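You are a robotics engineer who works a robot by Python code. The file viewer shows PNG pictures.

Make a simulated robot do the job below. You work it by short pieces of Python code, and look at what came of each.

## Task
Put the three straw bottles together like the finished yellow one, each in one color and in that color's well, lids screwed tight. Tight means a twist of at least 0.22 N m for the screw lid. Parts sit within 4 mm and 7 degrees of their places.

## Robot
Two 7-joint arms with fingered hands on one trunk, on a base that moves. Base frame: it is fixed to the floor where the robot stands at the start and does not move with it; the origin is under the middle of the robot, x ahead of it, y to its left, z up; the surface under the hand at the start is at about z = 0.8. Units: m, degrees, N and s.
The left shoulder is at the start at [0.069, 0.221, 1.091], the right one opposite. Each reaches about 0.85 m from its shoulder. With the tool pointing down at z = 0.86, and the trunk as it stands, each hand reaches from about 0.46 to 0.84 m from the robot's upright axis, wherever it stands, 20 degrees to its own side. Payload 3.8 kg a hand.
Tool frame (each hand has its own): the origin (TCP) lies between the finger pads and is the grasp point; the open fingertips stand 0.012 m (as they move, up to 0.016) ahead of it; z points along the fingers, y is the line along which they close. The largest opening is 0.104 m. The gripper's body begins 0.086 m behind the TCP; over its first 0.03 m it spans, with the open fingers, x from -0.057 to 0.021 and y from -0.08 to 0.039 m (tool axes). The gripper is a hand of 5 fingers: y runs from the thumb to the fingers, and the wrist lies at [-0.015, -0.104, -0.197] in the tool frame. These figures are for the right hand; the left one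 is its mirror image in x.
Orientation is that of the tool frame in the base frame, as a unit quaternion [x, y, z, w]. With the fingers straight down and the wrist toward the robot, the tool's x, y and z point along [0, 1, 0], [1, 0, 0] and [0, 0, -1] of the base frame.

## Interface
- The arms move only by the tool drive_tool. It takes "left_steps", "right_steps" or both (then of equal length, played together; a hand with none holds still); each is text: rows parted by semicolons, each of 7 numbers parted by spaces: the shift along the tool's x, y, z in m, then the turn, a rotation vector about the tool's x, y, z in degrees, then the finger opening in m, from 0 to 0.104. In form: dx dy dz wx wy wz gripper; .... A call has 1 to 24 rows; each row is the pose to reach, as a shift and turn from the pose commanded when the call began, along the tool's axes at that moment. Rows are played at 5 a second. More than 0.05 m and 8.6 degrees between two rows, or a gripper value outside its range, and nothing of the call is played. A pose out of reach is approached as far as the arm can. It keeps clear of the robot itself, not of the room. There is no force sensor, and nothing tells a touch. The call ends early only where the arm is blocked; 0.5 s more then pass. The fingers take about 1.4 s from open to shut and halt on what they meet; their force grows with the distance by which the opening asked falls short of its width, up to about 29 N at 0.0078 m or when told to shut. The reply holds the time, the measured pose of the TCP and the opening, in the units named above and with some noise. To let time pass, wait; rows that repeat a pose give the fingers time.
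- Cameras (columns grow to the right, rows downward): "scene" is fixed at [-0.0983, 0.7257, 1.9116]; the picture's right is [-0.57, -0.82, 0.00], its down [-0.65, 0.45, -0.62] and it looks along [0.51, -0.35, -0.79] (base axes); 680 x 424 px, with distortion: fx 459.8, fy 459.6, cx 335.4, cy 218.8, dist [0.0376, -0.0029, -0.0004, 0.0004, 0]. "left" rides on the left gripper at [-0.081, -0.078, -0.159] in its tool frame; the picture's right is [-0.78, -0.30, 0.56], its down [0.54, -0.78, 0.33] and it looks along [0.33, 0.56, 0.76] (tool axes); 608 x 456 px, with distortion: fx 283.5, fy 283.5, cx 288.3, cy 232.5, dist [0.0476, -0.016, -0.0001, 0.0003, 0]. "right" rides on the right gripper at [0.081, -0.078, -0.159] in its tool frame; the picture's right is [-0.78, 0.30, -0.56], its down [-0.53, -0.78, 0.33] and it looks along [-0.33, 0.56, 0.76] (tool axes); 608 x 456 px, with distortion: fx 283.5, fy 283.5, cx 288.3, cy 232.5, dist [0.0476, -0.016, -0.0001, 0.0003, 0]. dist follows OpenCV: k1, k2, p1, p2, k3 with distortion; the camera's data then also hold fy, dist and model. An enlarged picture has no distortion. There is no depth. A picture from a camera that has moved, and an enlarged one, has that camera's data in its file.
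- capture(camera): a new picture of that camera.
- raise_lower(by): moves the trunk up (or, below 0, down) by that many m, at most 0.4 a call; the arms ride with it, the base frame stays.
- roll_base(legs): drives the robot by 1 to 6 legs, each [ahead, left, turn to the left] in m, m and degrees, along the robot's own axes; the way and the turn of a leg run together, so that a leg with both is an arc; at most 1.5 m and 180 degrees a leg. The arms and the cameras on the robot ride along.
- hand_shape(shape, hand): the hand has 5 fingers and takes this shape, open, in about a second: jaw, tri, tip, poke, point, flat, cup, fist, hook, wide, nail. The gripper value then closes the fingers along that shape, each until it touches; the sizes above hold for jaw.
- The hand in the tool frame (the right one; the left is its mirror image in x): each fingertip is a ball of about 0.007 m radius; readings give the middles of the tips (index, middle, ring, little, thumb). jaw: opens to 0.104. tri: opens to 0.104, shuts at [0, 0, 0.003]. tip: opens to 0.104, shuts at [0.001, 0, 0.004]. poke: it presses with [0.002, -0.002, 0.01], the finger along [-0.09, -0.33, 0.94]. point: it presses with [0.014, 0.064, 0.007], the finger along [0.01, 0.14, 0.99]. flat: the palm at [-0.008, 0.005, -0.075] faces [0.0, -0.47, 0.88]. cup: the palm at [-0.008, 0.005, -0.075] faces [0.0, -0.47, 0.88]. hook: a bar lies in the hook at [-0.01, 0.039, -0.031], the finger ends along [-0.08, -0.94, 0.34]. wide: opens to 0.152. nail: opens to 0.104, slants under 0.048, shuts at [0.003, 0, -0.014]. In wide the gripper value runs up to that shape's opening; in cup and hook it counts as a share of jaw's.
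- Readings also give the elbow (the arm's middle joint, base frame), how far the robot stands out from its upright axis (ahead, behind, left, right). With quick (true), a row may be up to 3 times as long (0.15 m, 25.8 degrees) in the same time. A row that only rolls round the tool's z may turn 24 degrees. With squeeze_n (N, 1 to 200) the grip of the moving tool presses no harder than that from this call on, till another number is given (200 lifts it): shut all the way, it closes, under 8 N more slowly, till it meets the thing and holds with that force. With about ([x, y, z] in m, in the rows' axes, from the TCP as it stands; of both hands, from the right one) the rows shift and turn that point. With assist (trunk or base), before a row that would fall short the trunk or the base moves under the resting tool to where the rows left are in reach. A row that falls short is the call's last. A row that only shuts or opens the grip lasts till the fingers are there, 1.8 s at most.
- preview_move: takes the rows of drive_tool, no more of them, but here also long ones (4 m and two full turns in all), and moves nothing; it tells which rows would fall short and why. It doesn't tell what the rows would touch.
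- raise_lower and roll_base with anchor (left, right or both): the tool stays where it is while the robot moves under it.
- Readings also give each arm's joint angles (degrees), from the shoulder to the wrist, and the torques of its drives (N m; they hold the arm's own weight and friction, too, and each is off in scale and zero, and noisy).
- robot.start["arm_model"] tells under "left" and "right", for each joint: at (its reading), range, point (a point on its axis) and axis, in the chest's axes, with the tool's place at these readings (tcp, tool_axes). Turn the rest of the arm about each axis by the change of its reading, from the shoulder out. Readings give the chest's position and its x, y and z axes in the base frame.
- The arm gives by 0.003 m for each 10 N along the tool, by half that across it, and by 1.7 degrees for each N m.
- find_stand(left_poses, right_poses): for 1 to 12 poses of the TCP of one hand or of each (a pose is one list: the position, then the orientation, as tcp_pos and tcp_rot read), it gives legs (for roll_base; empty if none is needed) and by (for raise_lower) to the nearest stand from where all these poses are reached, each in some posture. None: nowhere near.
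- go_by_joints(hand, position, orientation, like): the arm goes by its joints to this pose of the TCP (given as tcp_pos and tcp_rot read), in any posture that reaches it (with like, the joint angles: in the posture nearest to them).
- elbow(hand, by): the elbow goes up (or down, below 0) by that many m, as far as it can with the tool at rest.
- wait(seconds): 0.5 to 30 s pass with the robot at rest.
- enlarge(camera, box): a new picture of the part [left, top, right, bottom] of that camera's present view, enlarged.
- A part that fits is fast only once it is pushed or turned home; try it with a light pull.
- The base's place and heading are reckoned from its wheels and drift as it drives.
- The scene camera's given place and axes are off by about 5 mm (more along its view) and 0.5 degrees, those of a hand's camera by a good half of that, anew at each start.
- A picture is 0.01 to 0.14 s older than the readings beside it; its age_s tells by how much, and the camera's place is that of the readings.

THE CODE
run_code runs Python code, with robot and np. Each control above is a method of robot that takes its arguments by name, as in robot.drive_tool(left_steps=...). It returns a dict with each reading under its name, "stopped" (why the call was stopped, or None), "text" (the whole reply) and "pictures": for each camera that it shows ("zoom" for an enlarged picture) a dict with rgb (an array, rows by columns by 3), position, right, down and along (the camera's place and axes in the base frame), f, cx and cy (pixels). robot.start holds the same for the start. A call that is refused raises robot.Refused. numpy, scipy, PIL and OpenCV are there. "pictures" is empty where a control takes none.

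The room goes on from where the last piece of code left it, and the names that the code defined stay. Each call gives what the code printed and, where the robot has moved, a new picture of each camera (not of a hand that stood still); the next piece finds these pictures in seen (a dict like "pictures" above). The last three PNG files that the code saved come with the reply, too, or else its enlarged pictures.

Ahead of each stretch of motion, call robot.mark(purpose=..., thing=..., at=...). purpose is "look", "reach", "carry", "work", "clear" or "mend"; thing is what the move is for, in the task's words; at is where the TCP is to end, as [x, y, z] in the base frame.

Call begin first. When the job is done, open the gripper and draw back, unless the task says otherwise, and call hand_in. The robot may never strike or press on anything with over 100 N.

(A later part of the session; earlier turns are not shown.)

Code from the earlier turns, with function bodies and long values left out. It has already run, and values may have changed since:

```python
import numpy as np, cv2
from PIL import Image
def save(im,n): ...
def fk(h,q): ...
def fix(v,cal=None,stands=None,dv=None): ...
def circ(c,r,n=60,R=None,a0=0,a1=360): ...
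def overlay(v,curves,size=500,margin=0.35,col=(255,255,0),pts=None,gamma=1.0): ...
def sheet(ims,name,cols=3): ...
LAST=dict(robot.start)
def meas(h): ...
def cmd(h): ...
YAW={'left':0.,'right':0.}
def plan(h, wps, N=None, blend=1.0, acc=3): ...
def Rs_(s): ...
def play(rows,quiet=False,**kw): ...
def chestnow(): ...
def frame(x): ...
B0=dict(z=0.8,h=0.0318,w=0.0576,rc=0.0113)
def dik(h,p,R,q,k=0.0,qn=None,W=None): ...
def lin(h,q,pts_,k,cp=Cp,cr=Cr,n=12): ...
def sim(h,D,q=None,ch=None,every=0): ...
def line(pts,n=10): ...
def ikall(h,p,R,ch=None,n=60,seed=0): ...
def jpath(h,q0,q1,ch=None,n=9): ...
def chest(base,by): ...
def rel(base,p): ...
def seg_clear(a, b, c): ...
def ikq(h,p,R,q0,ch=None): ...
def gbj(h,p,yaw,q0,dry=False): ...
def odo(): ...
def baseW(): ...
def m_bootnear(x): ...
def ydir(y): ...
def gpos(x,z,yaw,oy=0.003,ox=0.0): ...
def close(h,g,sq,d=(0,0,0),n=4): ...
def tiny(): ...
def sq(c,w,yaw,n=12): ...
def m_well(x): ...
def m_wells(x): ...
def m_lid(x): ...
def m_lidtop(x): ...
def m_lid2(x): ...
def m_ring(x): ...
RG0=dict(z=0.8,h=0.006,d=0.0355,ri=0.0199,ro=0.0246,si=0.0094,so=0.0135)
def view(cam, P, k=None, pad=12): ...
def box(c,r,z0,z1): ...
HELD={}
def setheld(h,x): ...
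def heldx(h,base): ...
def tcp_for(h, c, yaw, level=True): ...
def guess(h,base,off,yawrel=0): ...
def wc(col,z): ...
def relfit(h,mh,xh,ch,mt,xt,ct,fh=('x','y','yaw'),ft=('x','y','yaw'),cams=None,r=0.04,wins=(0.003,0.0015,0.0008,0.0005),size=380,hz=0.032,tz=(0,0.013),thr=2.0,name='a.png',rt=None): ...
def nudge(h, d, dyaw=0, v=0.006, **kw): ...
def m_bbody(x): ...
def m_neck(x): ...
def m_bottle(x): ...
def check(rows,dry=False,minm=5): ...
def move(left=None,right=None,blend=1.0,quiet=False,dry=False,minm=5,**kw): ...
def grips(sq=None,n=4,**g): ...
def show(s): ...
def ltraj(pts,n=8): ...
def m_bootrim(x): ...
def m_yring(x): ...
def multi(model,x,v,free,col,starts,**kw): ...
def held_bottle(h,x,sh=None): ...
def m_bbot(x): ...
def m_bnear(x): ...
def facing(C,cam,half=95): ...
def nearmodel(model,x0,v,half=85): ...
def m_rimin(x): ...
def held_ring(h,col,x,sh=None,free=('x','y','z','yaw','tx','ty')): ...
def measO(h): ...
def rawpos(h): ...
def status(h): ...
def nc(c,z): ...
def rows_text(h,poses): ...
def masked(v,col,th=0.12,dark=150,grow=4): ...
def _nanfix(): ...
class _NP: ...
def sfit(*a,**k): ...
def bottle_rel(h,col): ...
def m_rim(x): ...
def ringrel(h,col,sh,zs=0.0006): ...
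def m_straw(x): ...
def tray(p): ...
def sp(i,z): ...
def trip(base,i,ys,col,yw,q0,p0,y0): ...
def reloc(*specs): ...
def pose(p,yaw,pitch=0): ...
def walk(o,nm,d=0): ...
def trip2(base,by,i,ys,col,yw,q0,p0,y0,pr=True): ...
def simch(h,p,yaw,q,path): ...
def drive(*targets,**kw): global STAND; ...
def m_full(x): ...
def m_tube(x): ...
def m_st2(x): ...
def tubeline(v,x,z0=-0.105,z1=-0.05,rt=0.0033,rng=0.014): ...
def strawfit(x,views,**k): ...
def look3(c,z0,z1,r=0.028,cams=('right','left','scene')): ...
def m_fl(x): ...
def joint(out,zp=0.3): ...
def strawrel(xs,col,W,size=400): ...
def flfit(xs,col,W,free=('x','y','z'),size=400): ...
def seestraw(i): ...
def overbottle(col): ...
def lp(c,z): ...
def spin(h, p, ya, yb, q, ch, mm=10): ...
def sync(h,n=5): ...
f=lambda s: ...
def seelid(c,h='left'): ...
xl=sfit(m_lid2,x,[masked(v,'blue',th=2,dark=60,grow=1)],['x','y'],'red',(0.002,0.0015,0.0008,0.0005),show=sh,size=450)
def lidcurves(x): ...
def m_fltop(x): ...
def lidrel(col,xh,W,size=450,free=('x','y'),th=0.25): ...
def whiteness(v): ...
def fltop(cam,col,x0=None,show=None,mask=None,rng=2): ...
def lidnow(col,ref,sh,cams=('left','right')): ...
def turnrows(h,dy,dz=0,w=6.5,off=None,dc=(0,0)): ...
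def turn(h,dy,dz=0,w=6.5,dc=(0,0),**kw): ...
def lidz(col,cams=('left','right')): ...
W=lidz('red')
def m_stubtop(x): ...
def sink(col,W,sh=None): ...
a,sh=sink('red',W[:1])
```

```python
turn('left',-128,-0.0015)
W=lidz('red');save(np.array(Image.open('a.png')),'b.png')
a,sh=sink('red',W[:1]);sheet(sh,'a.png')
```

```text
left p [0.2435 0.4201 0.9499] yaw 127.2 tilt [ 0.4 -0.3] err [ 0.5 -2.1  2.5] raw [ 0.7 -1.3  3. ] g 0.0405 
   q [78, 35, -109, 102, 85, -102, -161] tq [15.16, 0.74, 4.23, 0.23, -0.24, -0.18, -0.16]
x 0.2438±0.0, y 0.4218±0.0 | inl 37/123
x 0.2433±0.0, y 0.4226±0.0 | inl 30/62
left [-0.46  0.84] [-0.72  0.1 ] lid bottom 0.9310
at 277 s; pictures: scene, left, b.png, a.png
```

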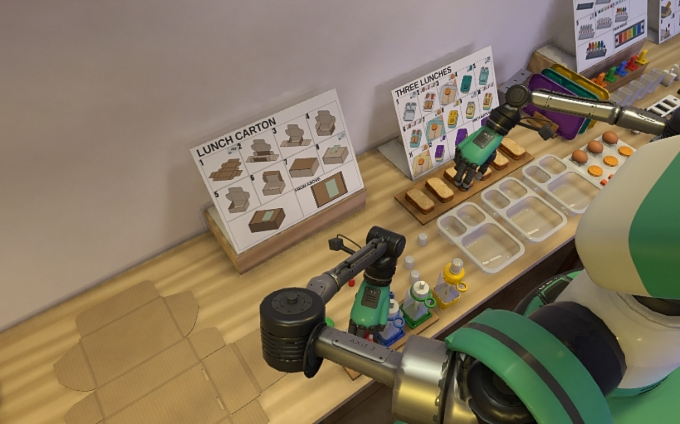

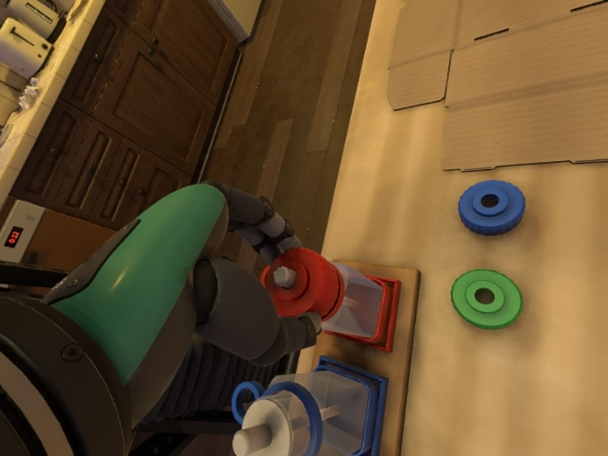

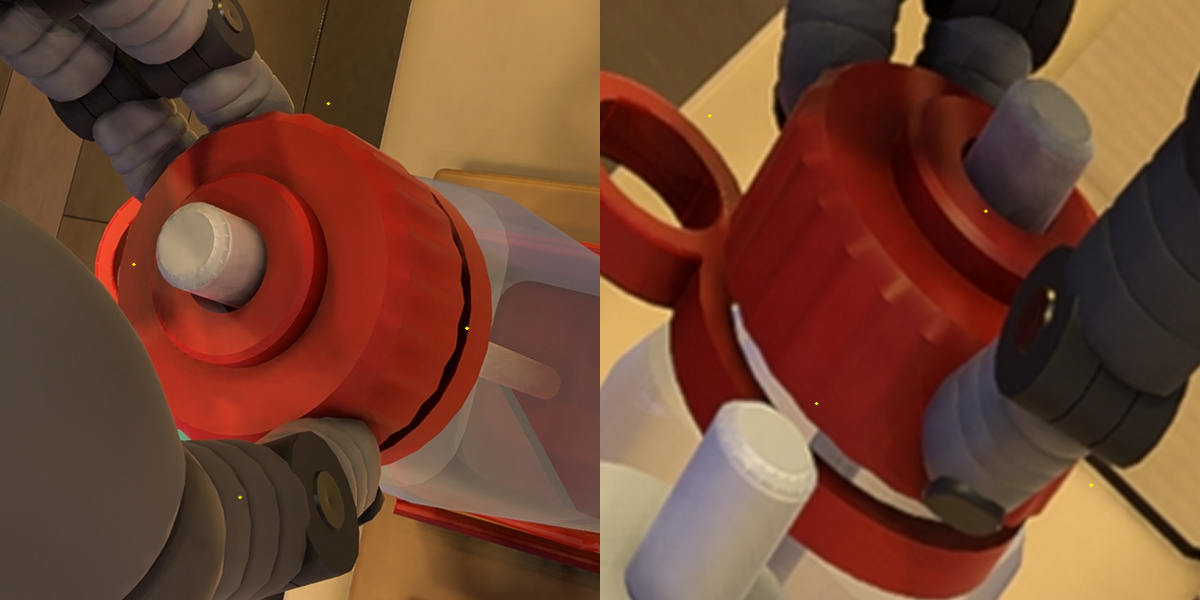

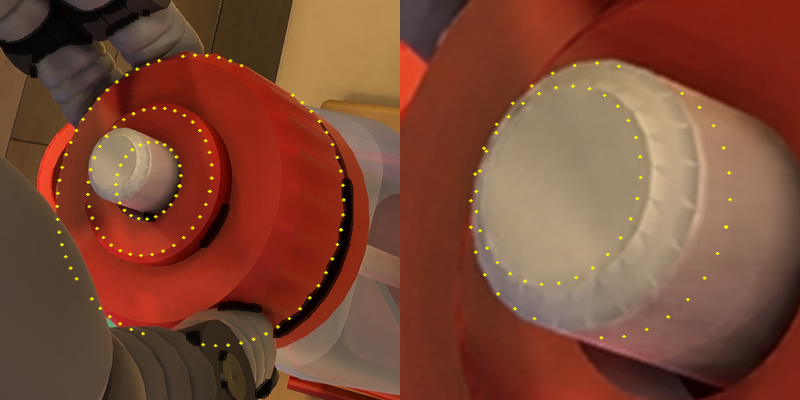

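```python
def rewind(h,dy,g=0.063,w=12.5,d=(0,0,0)):
    D0=plan(h,[dict(d=[0,0,0])],N=3);D0=D0[:3];D0[:,6]=[0.05,g,g];D0[:,:3]+=np.outer([0.3,0.7,1],d)
    D=plan(h,[dict(yaw=YAW[h]+dy,w=w)]);D[:,6]=g;D[:,:3]+=d
    rows={h:np.vstack([D0,D])};s=sim(h,rows[h]);print(f(s))
    assert s['margin']>=4 and s['err']<0.001
    return play(rows)
rewind('left',268,d=(0,-0.0007,0.0005))
xh=dict(xl,x=0.2435,y=0.421,z=0.931,tx=0,ty=0);sh=[]
w=view('left',box([xh['x'],xh['y']],0.04,0.92,0.96),4)
a=sfit(m_lid2,xh,[w],['x','y'],'red',(0.003,0.0012,0.0007,0.0005),show=sh,size=500);sheet(sh,'a.png')
d=np.array([a['x'],a['y']])-meas('left')[0][:2];print('lid-TCP',(d*1e3).round(1))
```

```text
m9 j4 e0.000 j4 94 st 30 ez 1.21 q[43, 55, -85, 131, 13, -98, 114]
left p [0.2429 0.4204 0.9473] yaw 35.5 tilt [ 0.1 -0.2] err [-0.2 -1.  -0.6] raw [2.7 0.2 0. ] g 0.0613 
   q [42, 55, -84, 131, 13, -98, 114] tq [11.19, 2.61, 5.24, 4.02, -0.47, -0.37, -0.17]
x 0.2430±0.0, y 0.4210±0.0 | inl 51/123
lid-TCP [0.1 0.6]
at 284 s; pictures: scene, left, a.png
```

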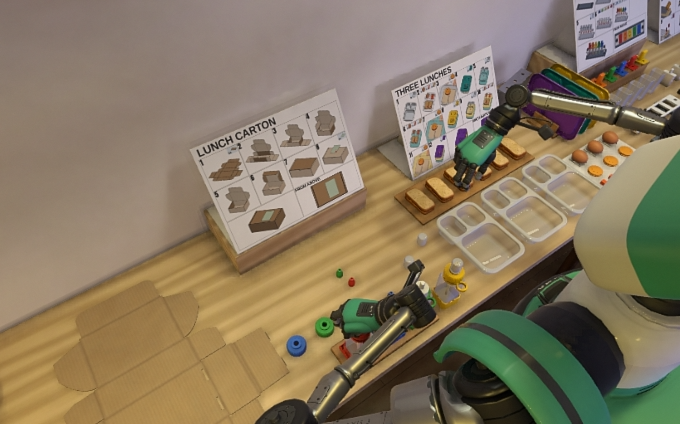

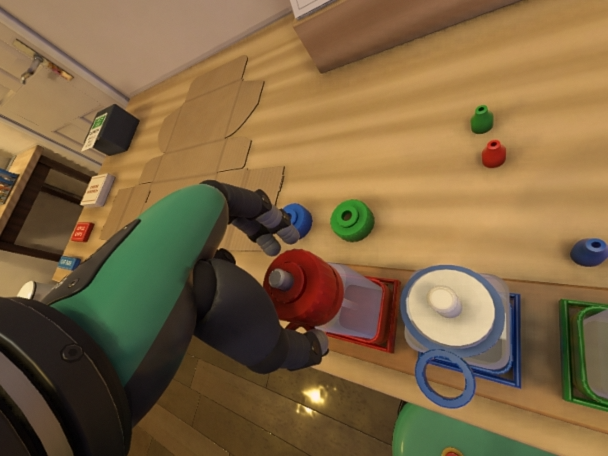

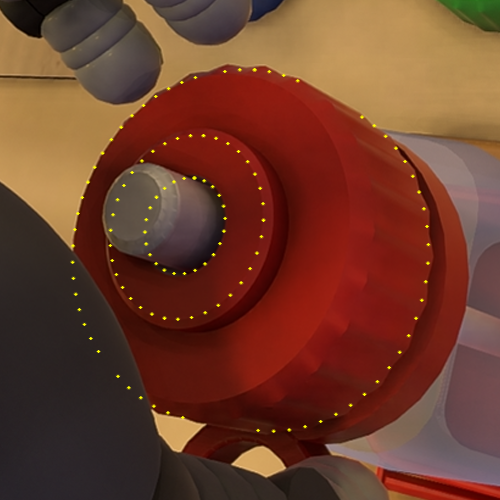

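```python
close('left',0.0,15,n=3)
setheld('left',a)
turn('left',-140,-0.002)
W=lidz('red');save(np.array(Image.open('a.png')),'b.png')
a,sh=sink('red',W[:1]);sheet(sh,'a.png')
```

```text
left p [0.243  0.4206 0.9471] yaw 35.3 tilt [ 0.1 -0.1] err [-0.1 -0.8 -0.8] raw [ 2.6  0.4 -0.2] g 0.0391 
   q [42, 55, -84, 131, 13, -98, 114] tq [10.9, 3.26, 4.58, 4.03, -0.47, -0.32, -0.06]
   tips [[-0.0096, 0.0259, 0.0045], [0.0092, 0.0268, 0.0041], [0.0007, -0.0286, 0.0035]]
in hand [ 0.3  0.3 16.1] axis [-0.1 -0.1] yaw rel -35.3
left p [0.2429 0.4219 0.9462] yaw -104.8 tilt [ 0.1 -0.2] err [ 0.  -0.4  0.3] raw [ 2.4 -1.5  1.1] g 0.0386 
   q [68, 66, -99, 109, 111, -51, -78] tq [12.33, 4.08, 5.72, 1.23, -0.09, -0.08, -0.22]
x 0.2432±0.0, y 0.4213±0.0 | inl 41/123
x 0.2436±0.0, y 0.4220±0.0 | inl 23/62
left [0.42 0.65] [ 0.39 -0.65] lid bottom 0.9306
at 291 s; pictures: scene, left, b.png, a.png
```

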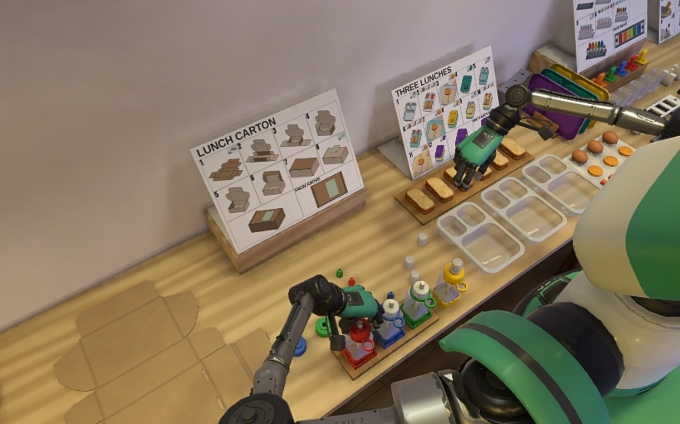

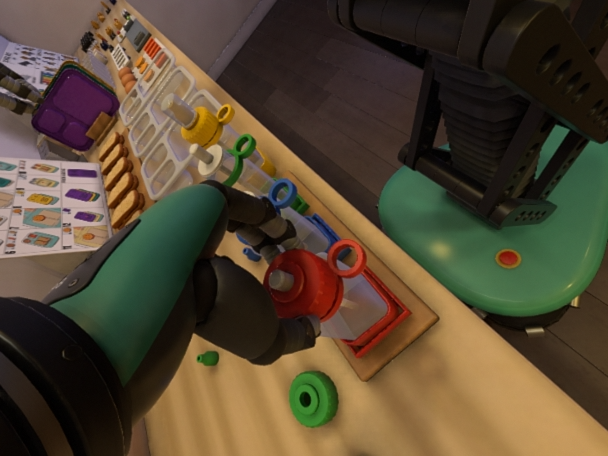

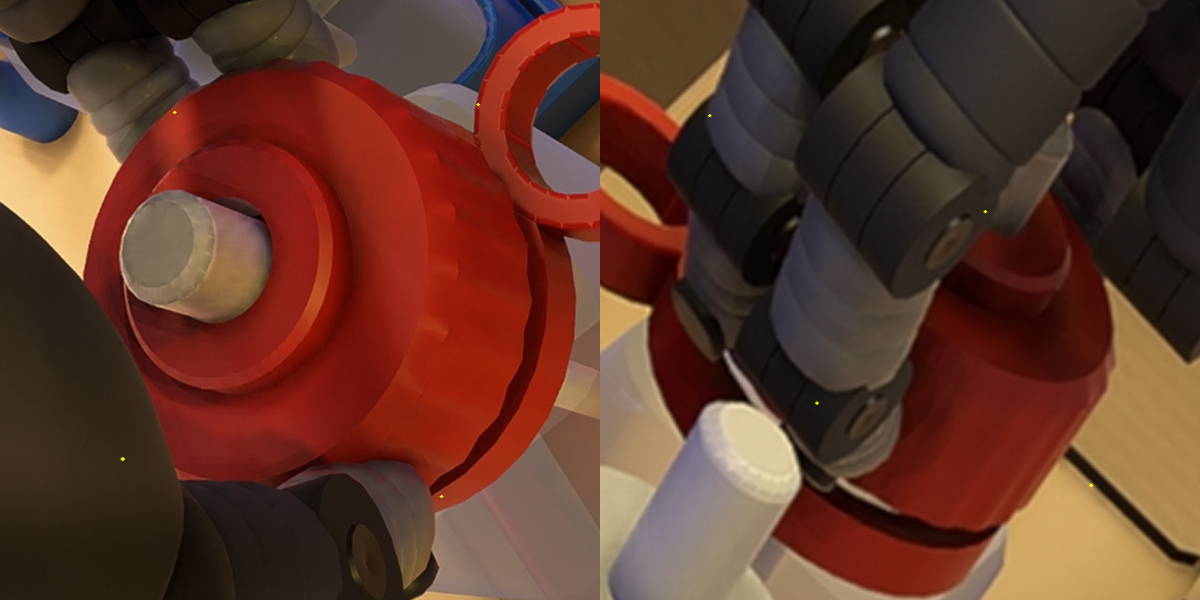

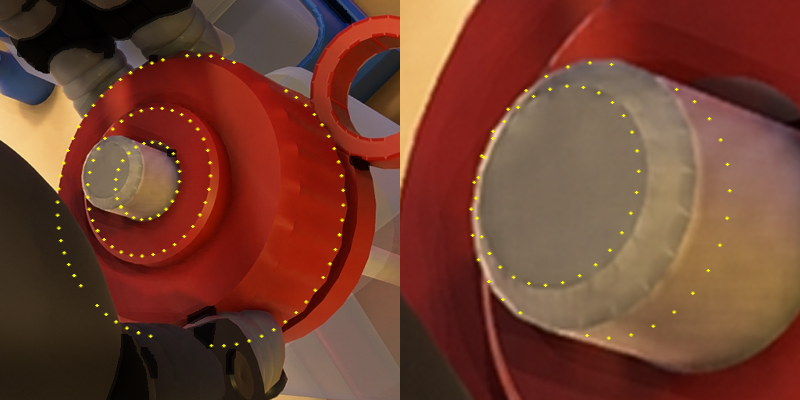

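```python
turn('left',-64,-0.0005)
print(LAST['left_fingertips'],LAST['left_joint torques'])
W=lidz('red');save(np.array(Image.open('a.png')),'b.png')
a,sh=sink('red',W[:1]);sheet(sh,'a.png')
```

```text
left p [0.2447 0.4224 0.9463] yaw -169.0 tilt [ 0.3 -0.3] err [1.3 0.1 0.9] raw [2.3 0.6 1. ] g 0.0395 
   q [72, 46, -101, 94, 108, -86, -123] tq [16.98, 1.73, 5.39, 0.67, -0.13, -0.32, -0.06]
[[-0.0096, 0.0259, 0.0045], [0.0077, 0.027, 0.0037], [0.0253, -0.0043, -0.0651], [0.0367, -0.0058, -0.071], [-0.0009, -0.0291, 0.0032]] [16.98, 1.73, 5.39, 0.67, -0.13, -0.32, -0.06]
x 0.2439±0.0, y 0.4226±0.0 | inl 28/123
x 0.2444±0.0, y 0.4230±0.0 | inl 27/62
left [0.47 0.36] [-0.42 -0.63] lid bottom 0.9310
at 294 s; pictures: scene, left, b.png, a.png
```

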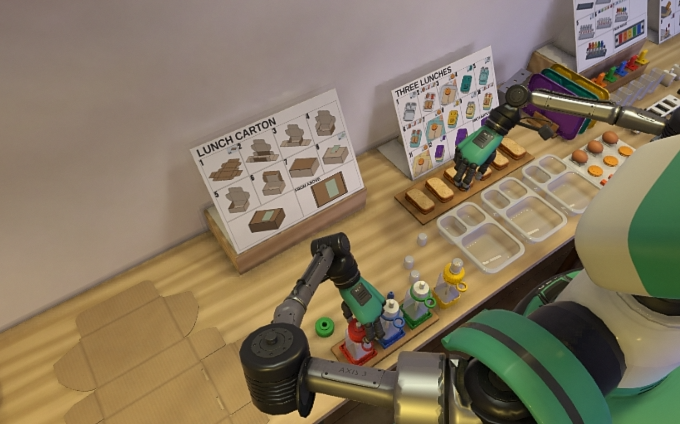

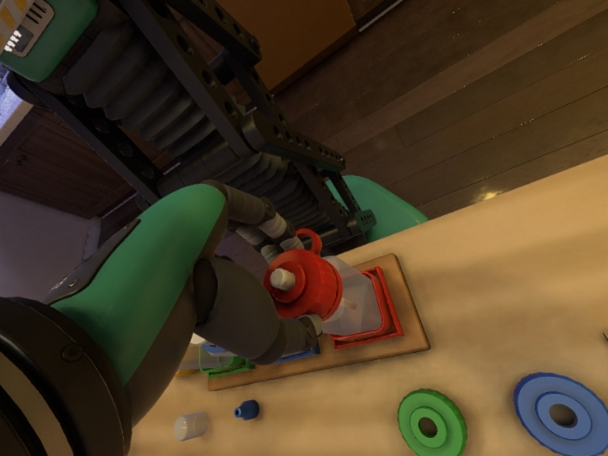

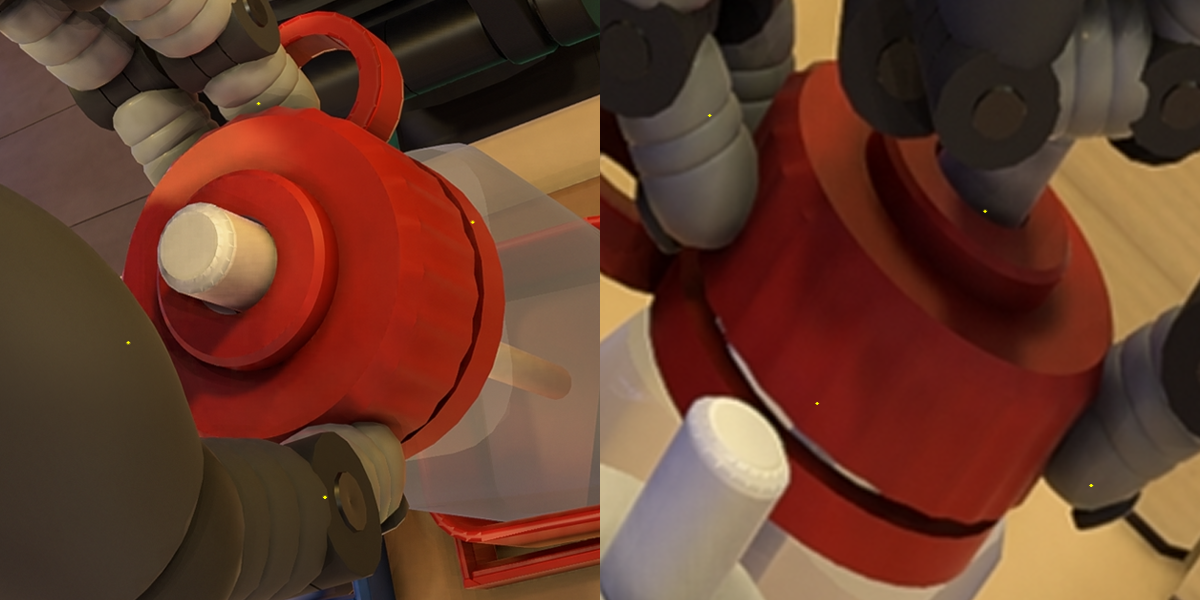

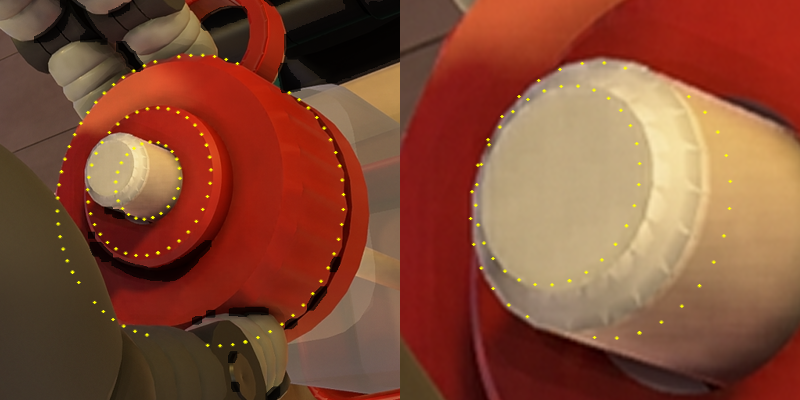

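```python
turn('left',-64,-0.0004)
print(LAST['left_fingertips'],LAST['left_joint torques'])
W=lidz('red')
```

```text
left p [0.2439 0.4221 0.9455] yaw 127.0 tilt [ 0.3 -0.6] err [0.3 0.3 0.5] raw [0.6 0.5 1.2] g 0.0395 
   q [79, 34, -112, 102, 86, -100, -161] tq [17.97, 1.01, 5.49, 1.19, -0.14, -0.75, -0.14]
[[-0.0096, 0.0259, 0.0045], [0.0077, 0.027, 0.0037], [0.0253, -0.0043, -0.0651], [0.0367, -0.0058, -0.071], [-0.0009, -0.0291, 0.0032]] [17.97, 1.01, 5.49, 1.19, -0.14, -0.75, -0.14]
at 296 s; pictures: scene, left, a.png
```

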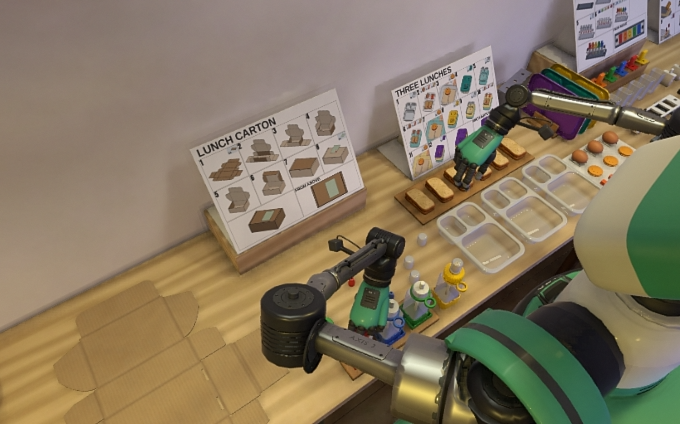

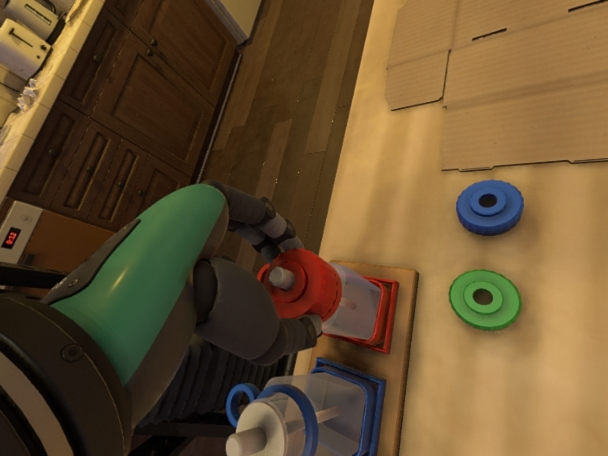

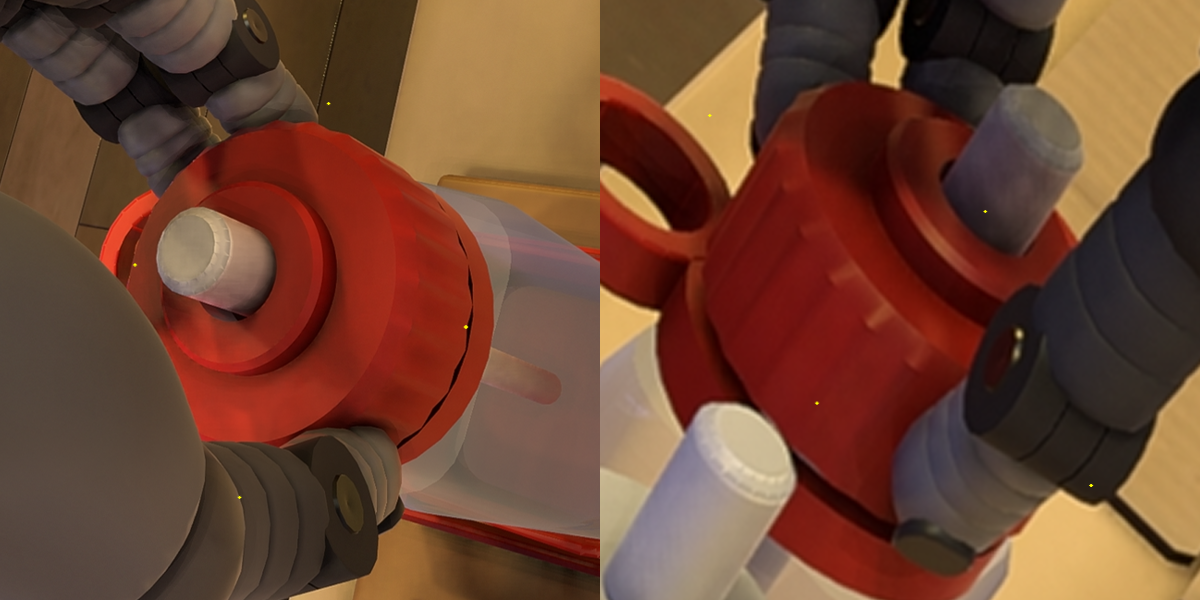

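```python
rewind('left',100,d=(0,0,0.0008))
xh=dict(xl,x=0.2437,y=0.4218,z=0.9283,tx=0,ty=0);sh=[]
w=view('left',box([xh['x'],xh['y']],0.04,0.92,0.96),4)
a=sfit(m_lid2,xh,[w],['x','y'],'red',(0.003,0.0012,0.0007,0.0005),show=sh,size=500)
d=np.array([a['x'],a['y']])-meas('left')[0][:2];print('lid-TCP',(d*1e3).round(1));assert np.linalg.norm(d)<0.003
close('left',0.0,15,n=3)
HELD['left']=(np.array([0,0.0003,0.0175]),HELD['left'][1])
def bootyaw(col,w,sh=None):
    print(B0)
turn('left',-35,0,w=5)
print(LAST['left_fingertips'],LAST['left_joint torques'])
W=lidz('red')
```

```text
m11 j7 e0.000 j4 94 st 7 ez 1.27 q[69, 57, -98, 100, 113, -69, -100]
left p [0.2446 0.4214 0.9444] yaw -132.9 tilt [ 0.7 -0.7] err [ 1.  -0.4 -1.4] raw [-1.2 -0.8 -2.4] g 0.0629 
   q [70, 57, -99, 100, 113, -69, -99] tq [15.33, 2.2, 6.89, 2.7, 0.53, -0.14, -0.14]
x 0.2440±0.0, y 0.4227±0.1 | inl 16/123
lid-TCP [-0.6  1.3]
left p [0.2431 0.4212 0.9435] yaw -132.9 tilt [ 0.6 -0.2] err [-0.5 -0.6 -2.3] raw [ 0.1 -1.3 -1.7] g 0.0408 
   q [70, 57, -98, 100, 112, -68, -99] tq [15.68, 2.58, 6.68, 1.92, 0.5, -0.19, 0.01]
   tips [[-0.0079, 0.0269, 0.0039], [0.009, 0.0278, 0.004], [0.0004, -0.0272, 0.0034]]
left p [0.2443 0.4206 0.9448] yaw -167.9 tilt [ 0.5 -0.3] err [ 0.6 -1.1 -1. ] raw [ 1.  -1.6 -0.8] g 0.0408 
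   q [72, 46, -100, 94, 108, -86, -122] tq [17.27, 1.67, 6.81, 1.8, 0.5, -0.38, -0.15]
[[-0.0079, 0.0269, 0.0039], [0.009, 0.0278, 0.004], [0.0251, -0.0039, -0.0657], [0.0371, -0.0052, -0.0695], [0.0004, -0.0272, 0.0034]] [17.27, 1.67, 6.81, 1.8, 0.5, -0.38, -0.15]
at 305 s; pictures: scene, left, a.png
```

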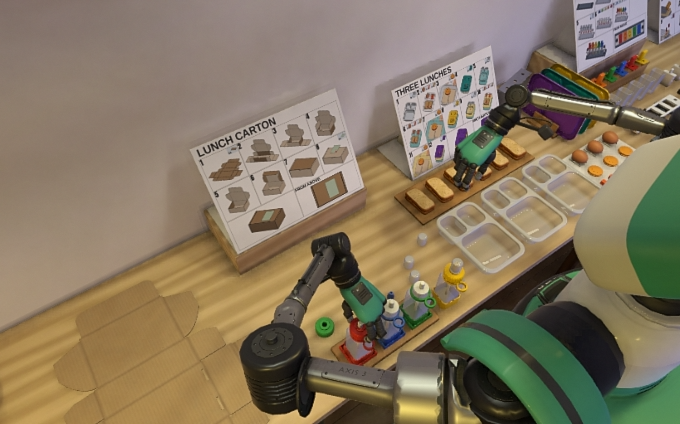

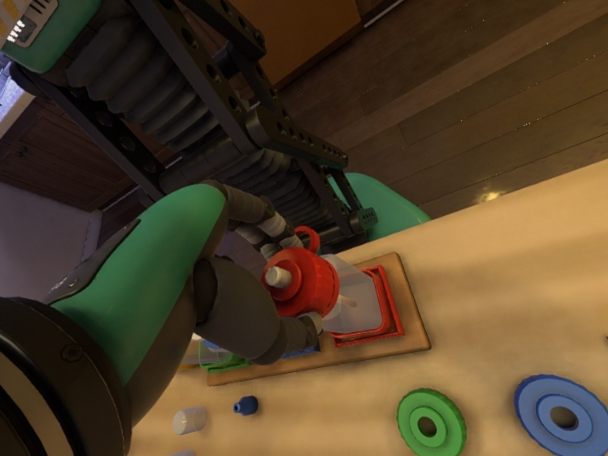

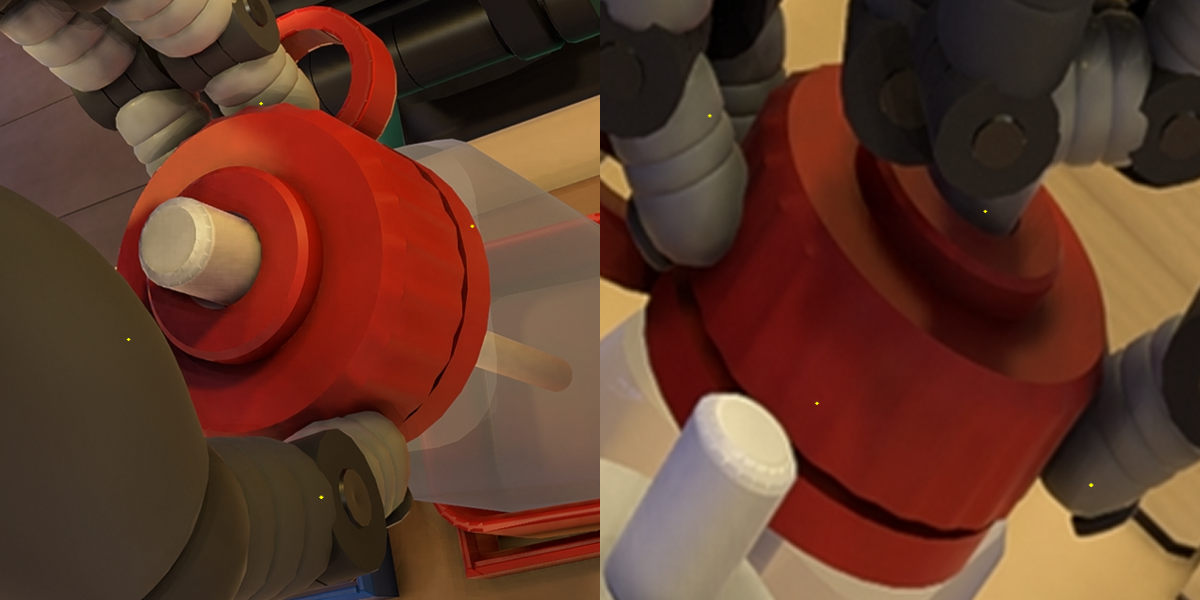

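```python
def handshot(): return robot.enlarge(camera='left',box=[250,215,420,345])['pictures']['zoom']['rgb']
p0=handshot()
turn('left',-35,0,w=5)
print(LAST['left_fingertips'],LAST['left_joint torques'])
p1=handshot();save(np.hstack([p0,p1]),'b.png')
W=lidz('red')
```

```text
left p [0.2448 0.4209 0.9437] yaw 157.5 tilt [ 0.1 -0.5] err [ 1.1 -0.6 -2.1] raw [ 2.1 -0.9 -2.1] g 0.0406 
   q [75, 38, -105, 95, 98, -97, -143] tq [18.3, -0.09, 6.3, 0.92, 0.42, -0.96, -0.08]
[[-0.0079, 0.0269, 0.0039], [0.009, 0.0278, 0.004], [0.0251, -0.0039, -0.0657], [0.0371, -0.0052, -0.0695], [0.0004, -0.0279, 0.0029]] [18.3, -0.09, 6.3, 0.92, 0.42, -0.96, -0.08]
at 307 s; pictures: scene, left, b.png, a.png
```

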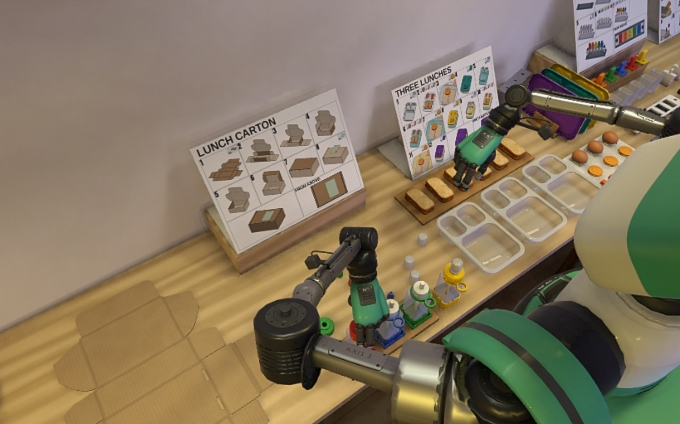

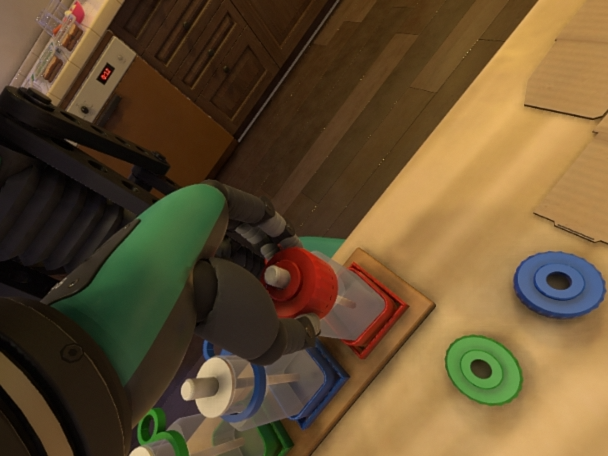

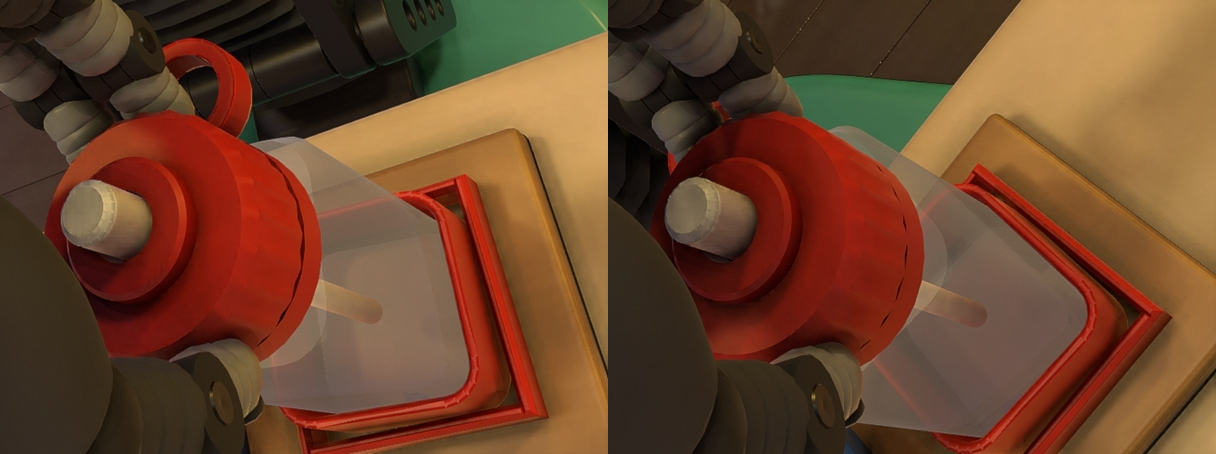

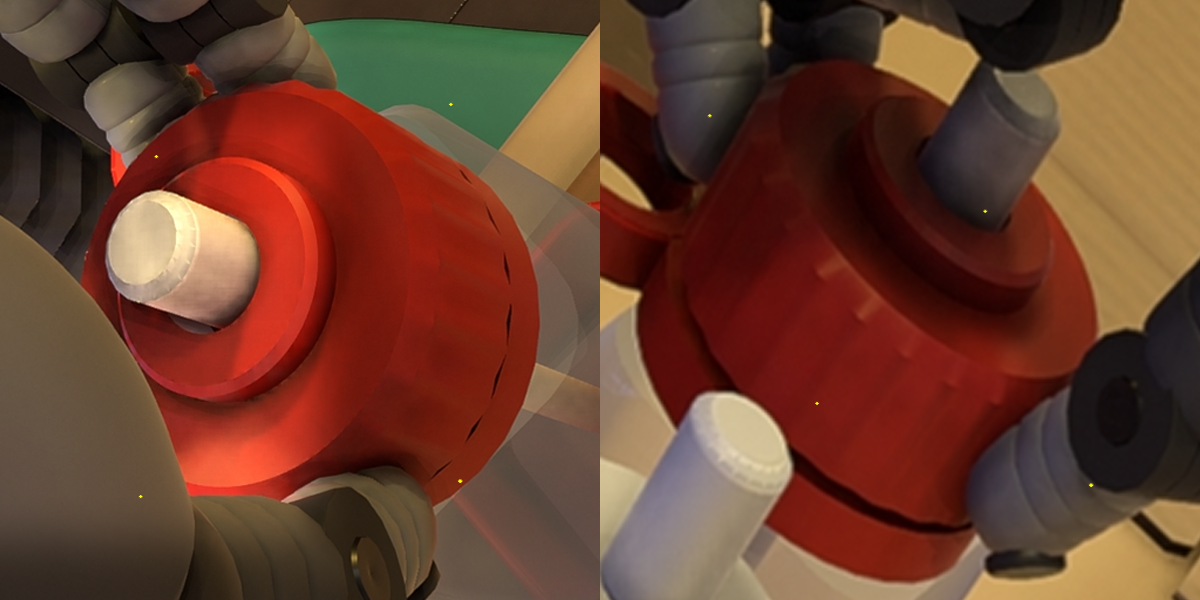

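```python
p0=p1
turn('left',-33,0,w=5)
print(LAST['left_fingertips'],LAST['left_joint torques'])
p1=handshot();save(np.hstack([p0,p1]),'b.png')
W=lidz('red')
```

```text
left p [0.2448 0.4215 0.945 ] yaw 124.1 tilt [ 0.3 -0.5] err [ 1.3  0.2 -0.8] raw [ 1.2  0.  -0.9] g 0.0406 
   q [79, 34, -112, 103, 85, -100, -162] tq [17.66, 1.28, 5.74, 1.29, 0.19, -1.12, -0.04]
[[-0.0079, 0.0269, 0.0039], [0.009, 0.0278, 0.004], [0.0251, -0.0039, -0.0657], [0.0371, -0.0052, -0.0695], [0.0006, -0.0276, 0.0027]] [17.66, 1.28, 5.74, 1.29, 0.19, -1.12, -0.04]
at 310 s; pictures: scene, left, b.png, a.png
```

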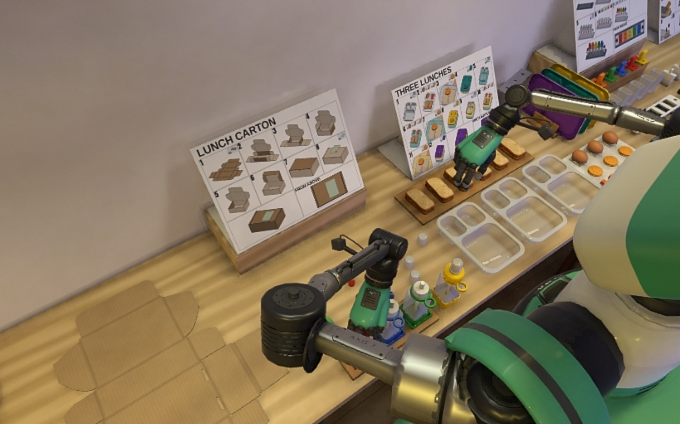

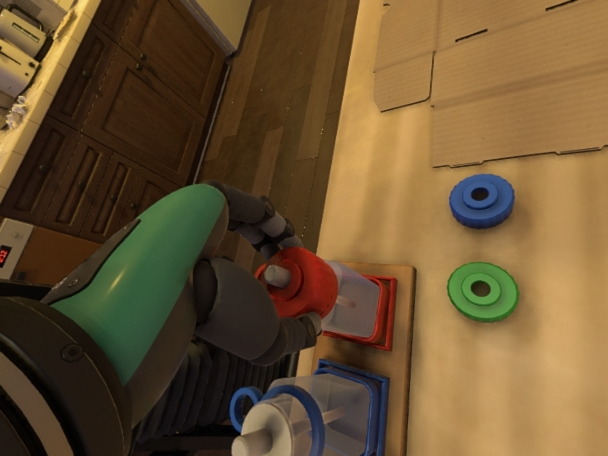

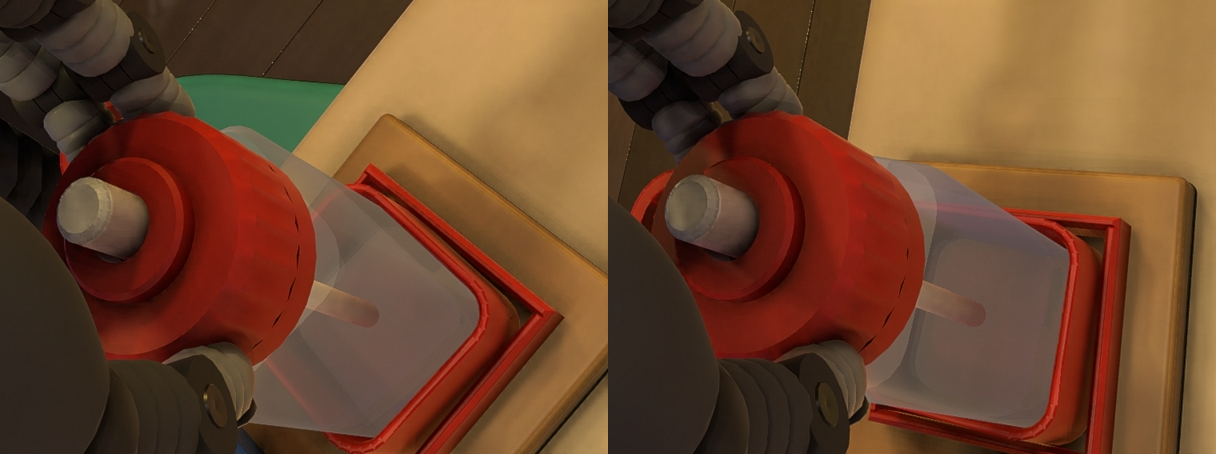

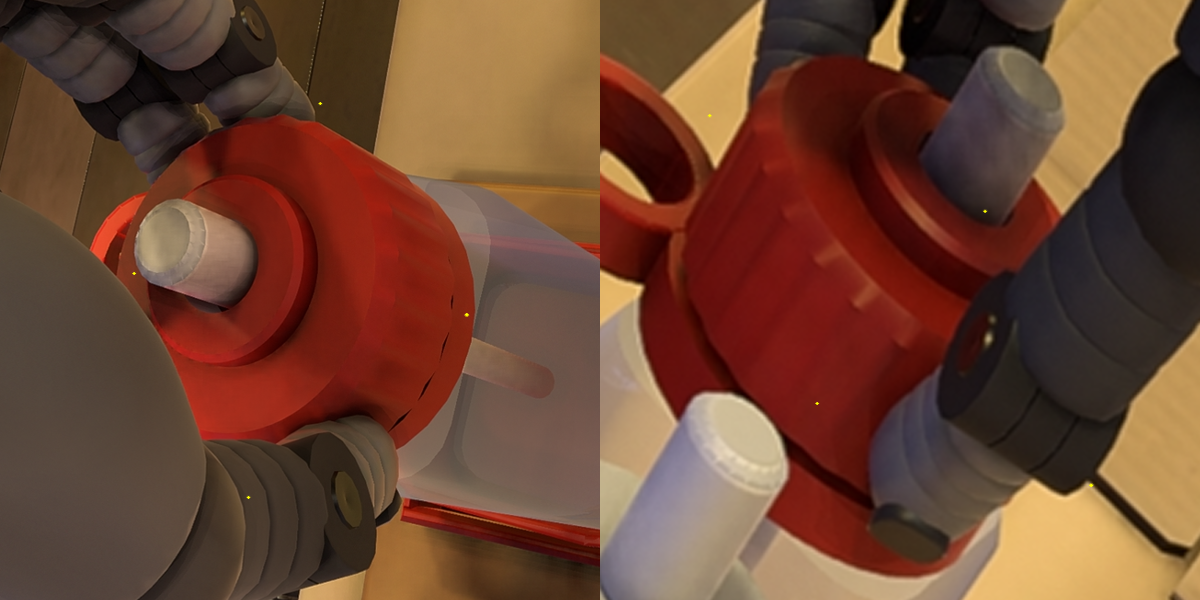

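```python
rewind('left',175,d=(0,0,0.0003))
xh=dict(xl,x=0.2440,y=0.4218,z=0.9280,tx=0,ty=0);sh=[]
w=view('left',box([xh['x'],xh['y']],0.04,0.92,0.96),4)
a=sfit(m_lid2,xh,[w],['x','y'],'red',(0.003,0.0012,0.0007,0.0005),show=sh,size=500)
d=np.array([a['x'],a['y']])-meas('left')[0][:2];print('lid-TCP',(d*1e3).round(1));assert np.linalg.norm(d)<0.003
close('left',0.0,10,n=3)
p0=handshot()
turn('left',-105,-0.0005,w=6)
print(LAST['left_fingertips'],LAST['left_joint torques'])
p1=handshot();save(np.hstack([p0,p1]),'b.png')
W=lidz('red')
```

```text
m9 j7 e0.000 j4 94 st 19 ez 1.27 q[65, 76, -102, 123, 71, -27, -12]
left p [0.2427 0.421  0.9465] yaw -60.7 tilt [-0.1  0.1] err [-0.9 -0.3  0.4] raw [-0.2 -1.3  0.4] g 0.062 
   q [64, 76, -102, 124, 69, -27, -10] tq [10.66, 2.6, 5.99, 2.37, 0.06, 0.85, -0.16]
x 0.2441±0.0, y 0.4200±0.0 | inl 48/123
lid-TCP [ 1.4 -1. ]
left p [0.2429 0.421  0.9464] yaw -60.7 tilt [-0.1  0.1] err [-0.6 -0.4  0.3] raw [-0.  -1.3  0.4] g 0.04 
   q [64, 76, -102, 124, 69, -27, -10] tq [10.21, 3.24, 5.61, 2.68, 0.04, 0.9, -0.1]
   tips [[-0.0094, 0.0271, 0.0039], [0.0093, 0.0287, 0.0039], [-0.0001, -0.0283, 0.0039]]
left p [0.2451 0.4203 0.9456] yaw -165.1 tilt [ 0.7 -0.5] err [ 1.1 -0.9 -0. ] raw [ 1.6 -1.5  0.3] g 0.0394 
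   q [73, 46, -101, 95, 108, -85, -120] tq [17.81, 2.16, 5.27, 1.46, -0.04, -1.18, -0.36]
[[-0.0075, 0.0273, 0.0046], [0.0096, 0.0271, 0.0043], [0.0257, -0.0045, -0.0662], [0.0368, -0.0055, -0.0713], [-0.0037, -0.0277, 0.003]] [17.81, 2.16, 5.27, 1.46, -0.04, -1.18, -0.36]
at 322 s; pictures: scene, left, b.png, a.png
```

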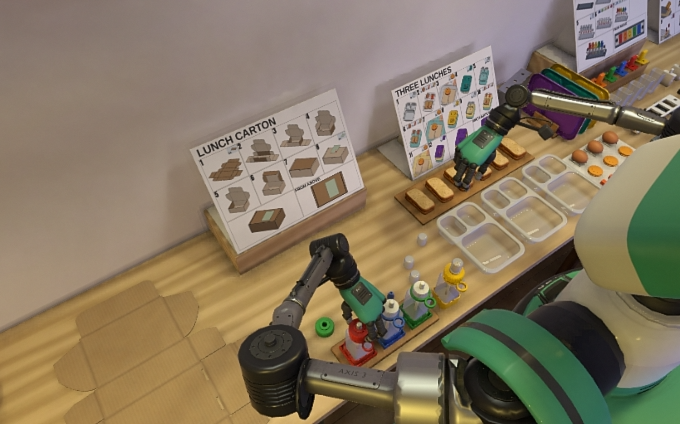

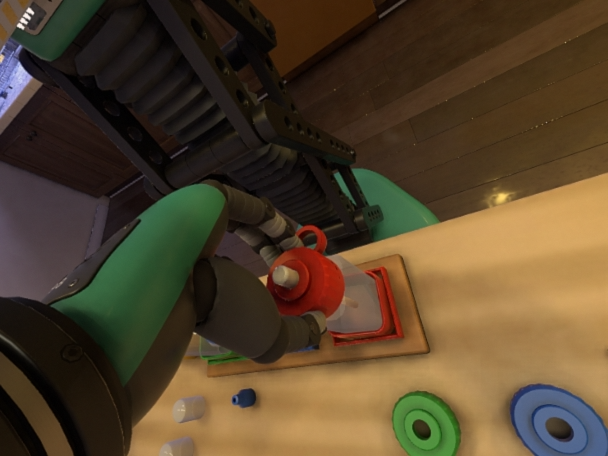

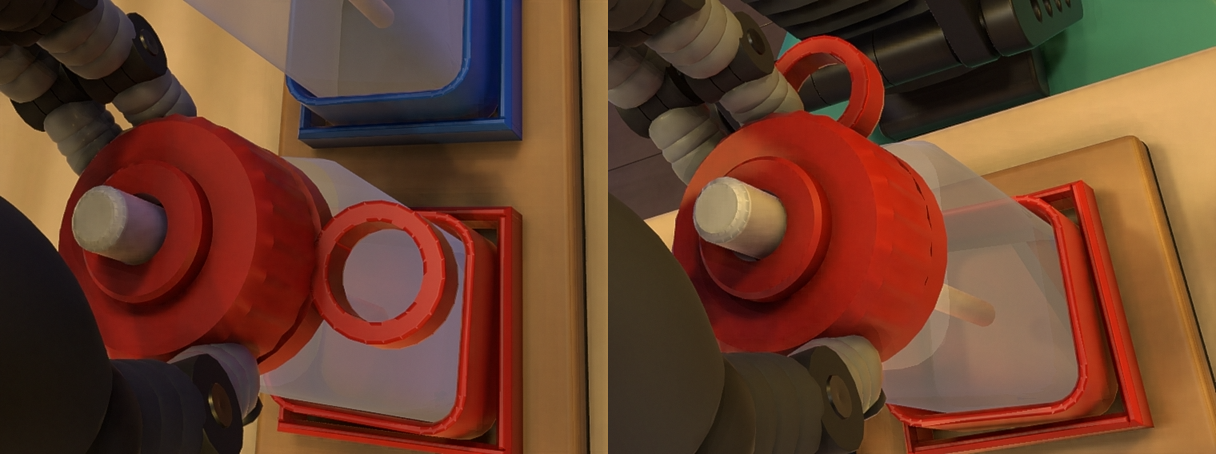

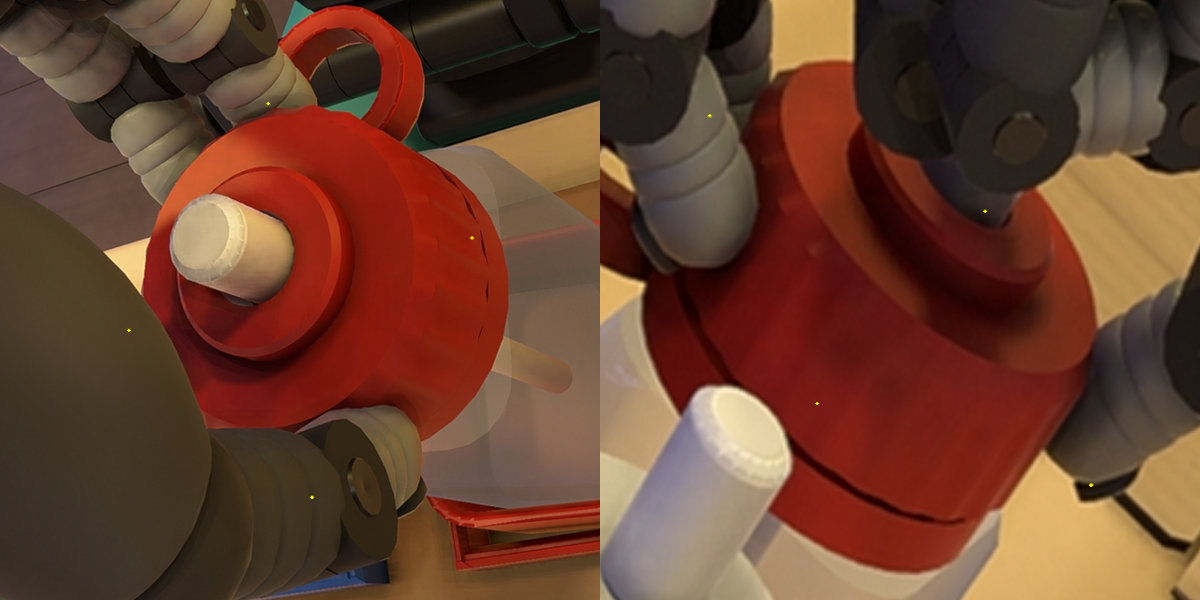

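```python
def jac(h):
    # geometric Jacobian at the TCP in base axes (columns: joints)
    cp,cr=chestnow();q=np.array(LAST[h+'_joint angles'],float)
    def F(q):
        r=fk(h,q);return r
    return F(q)
p0=handshot()
turn('left',-15,0,w=3.5,squeeze_n=20)
print(LAST['left_fingertips'],LAST['left_joint torques'])
p1=handshot();save(np.hstack([p0,p1]),'b.png')
W=lidz('red')
```

```text
left p [0.2427 0.421  0.9471] yaw -179.5 tilt [ 0.2 -0.5] err [-1.3 -0.1  1.5] raw [ 1.8 -1.2 -0.2] g 0.0386 
   q [73, 42, -102, 94, 105, -91, -129] tq [17.74, 1.03, 5.75, 1.81, -0.04, -0.99, -0.86]
[[-0.0075, 0.0273, 0.0046], [0.0106, 0.0262, 0.0032], [0.0249, -0.0043, -0.0653], [0.0368, -0.0055, -0.0713], [-0.0027, -0.0272, 0.0031]] [17.74, 1.03, 5.75, 1.81, -0.04, -0.99, -0.86]
at 324 s; pictures: scene, left, b.png, a.png
```

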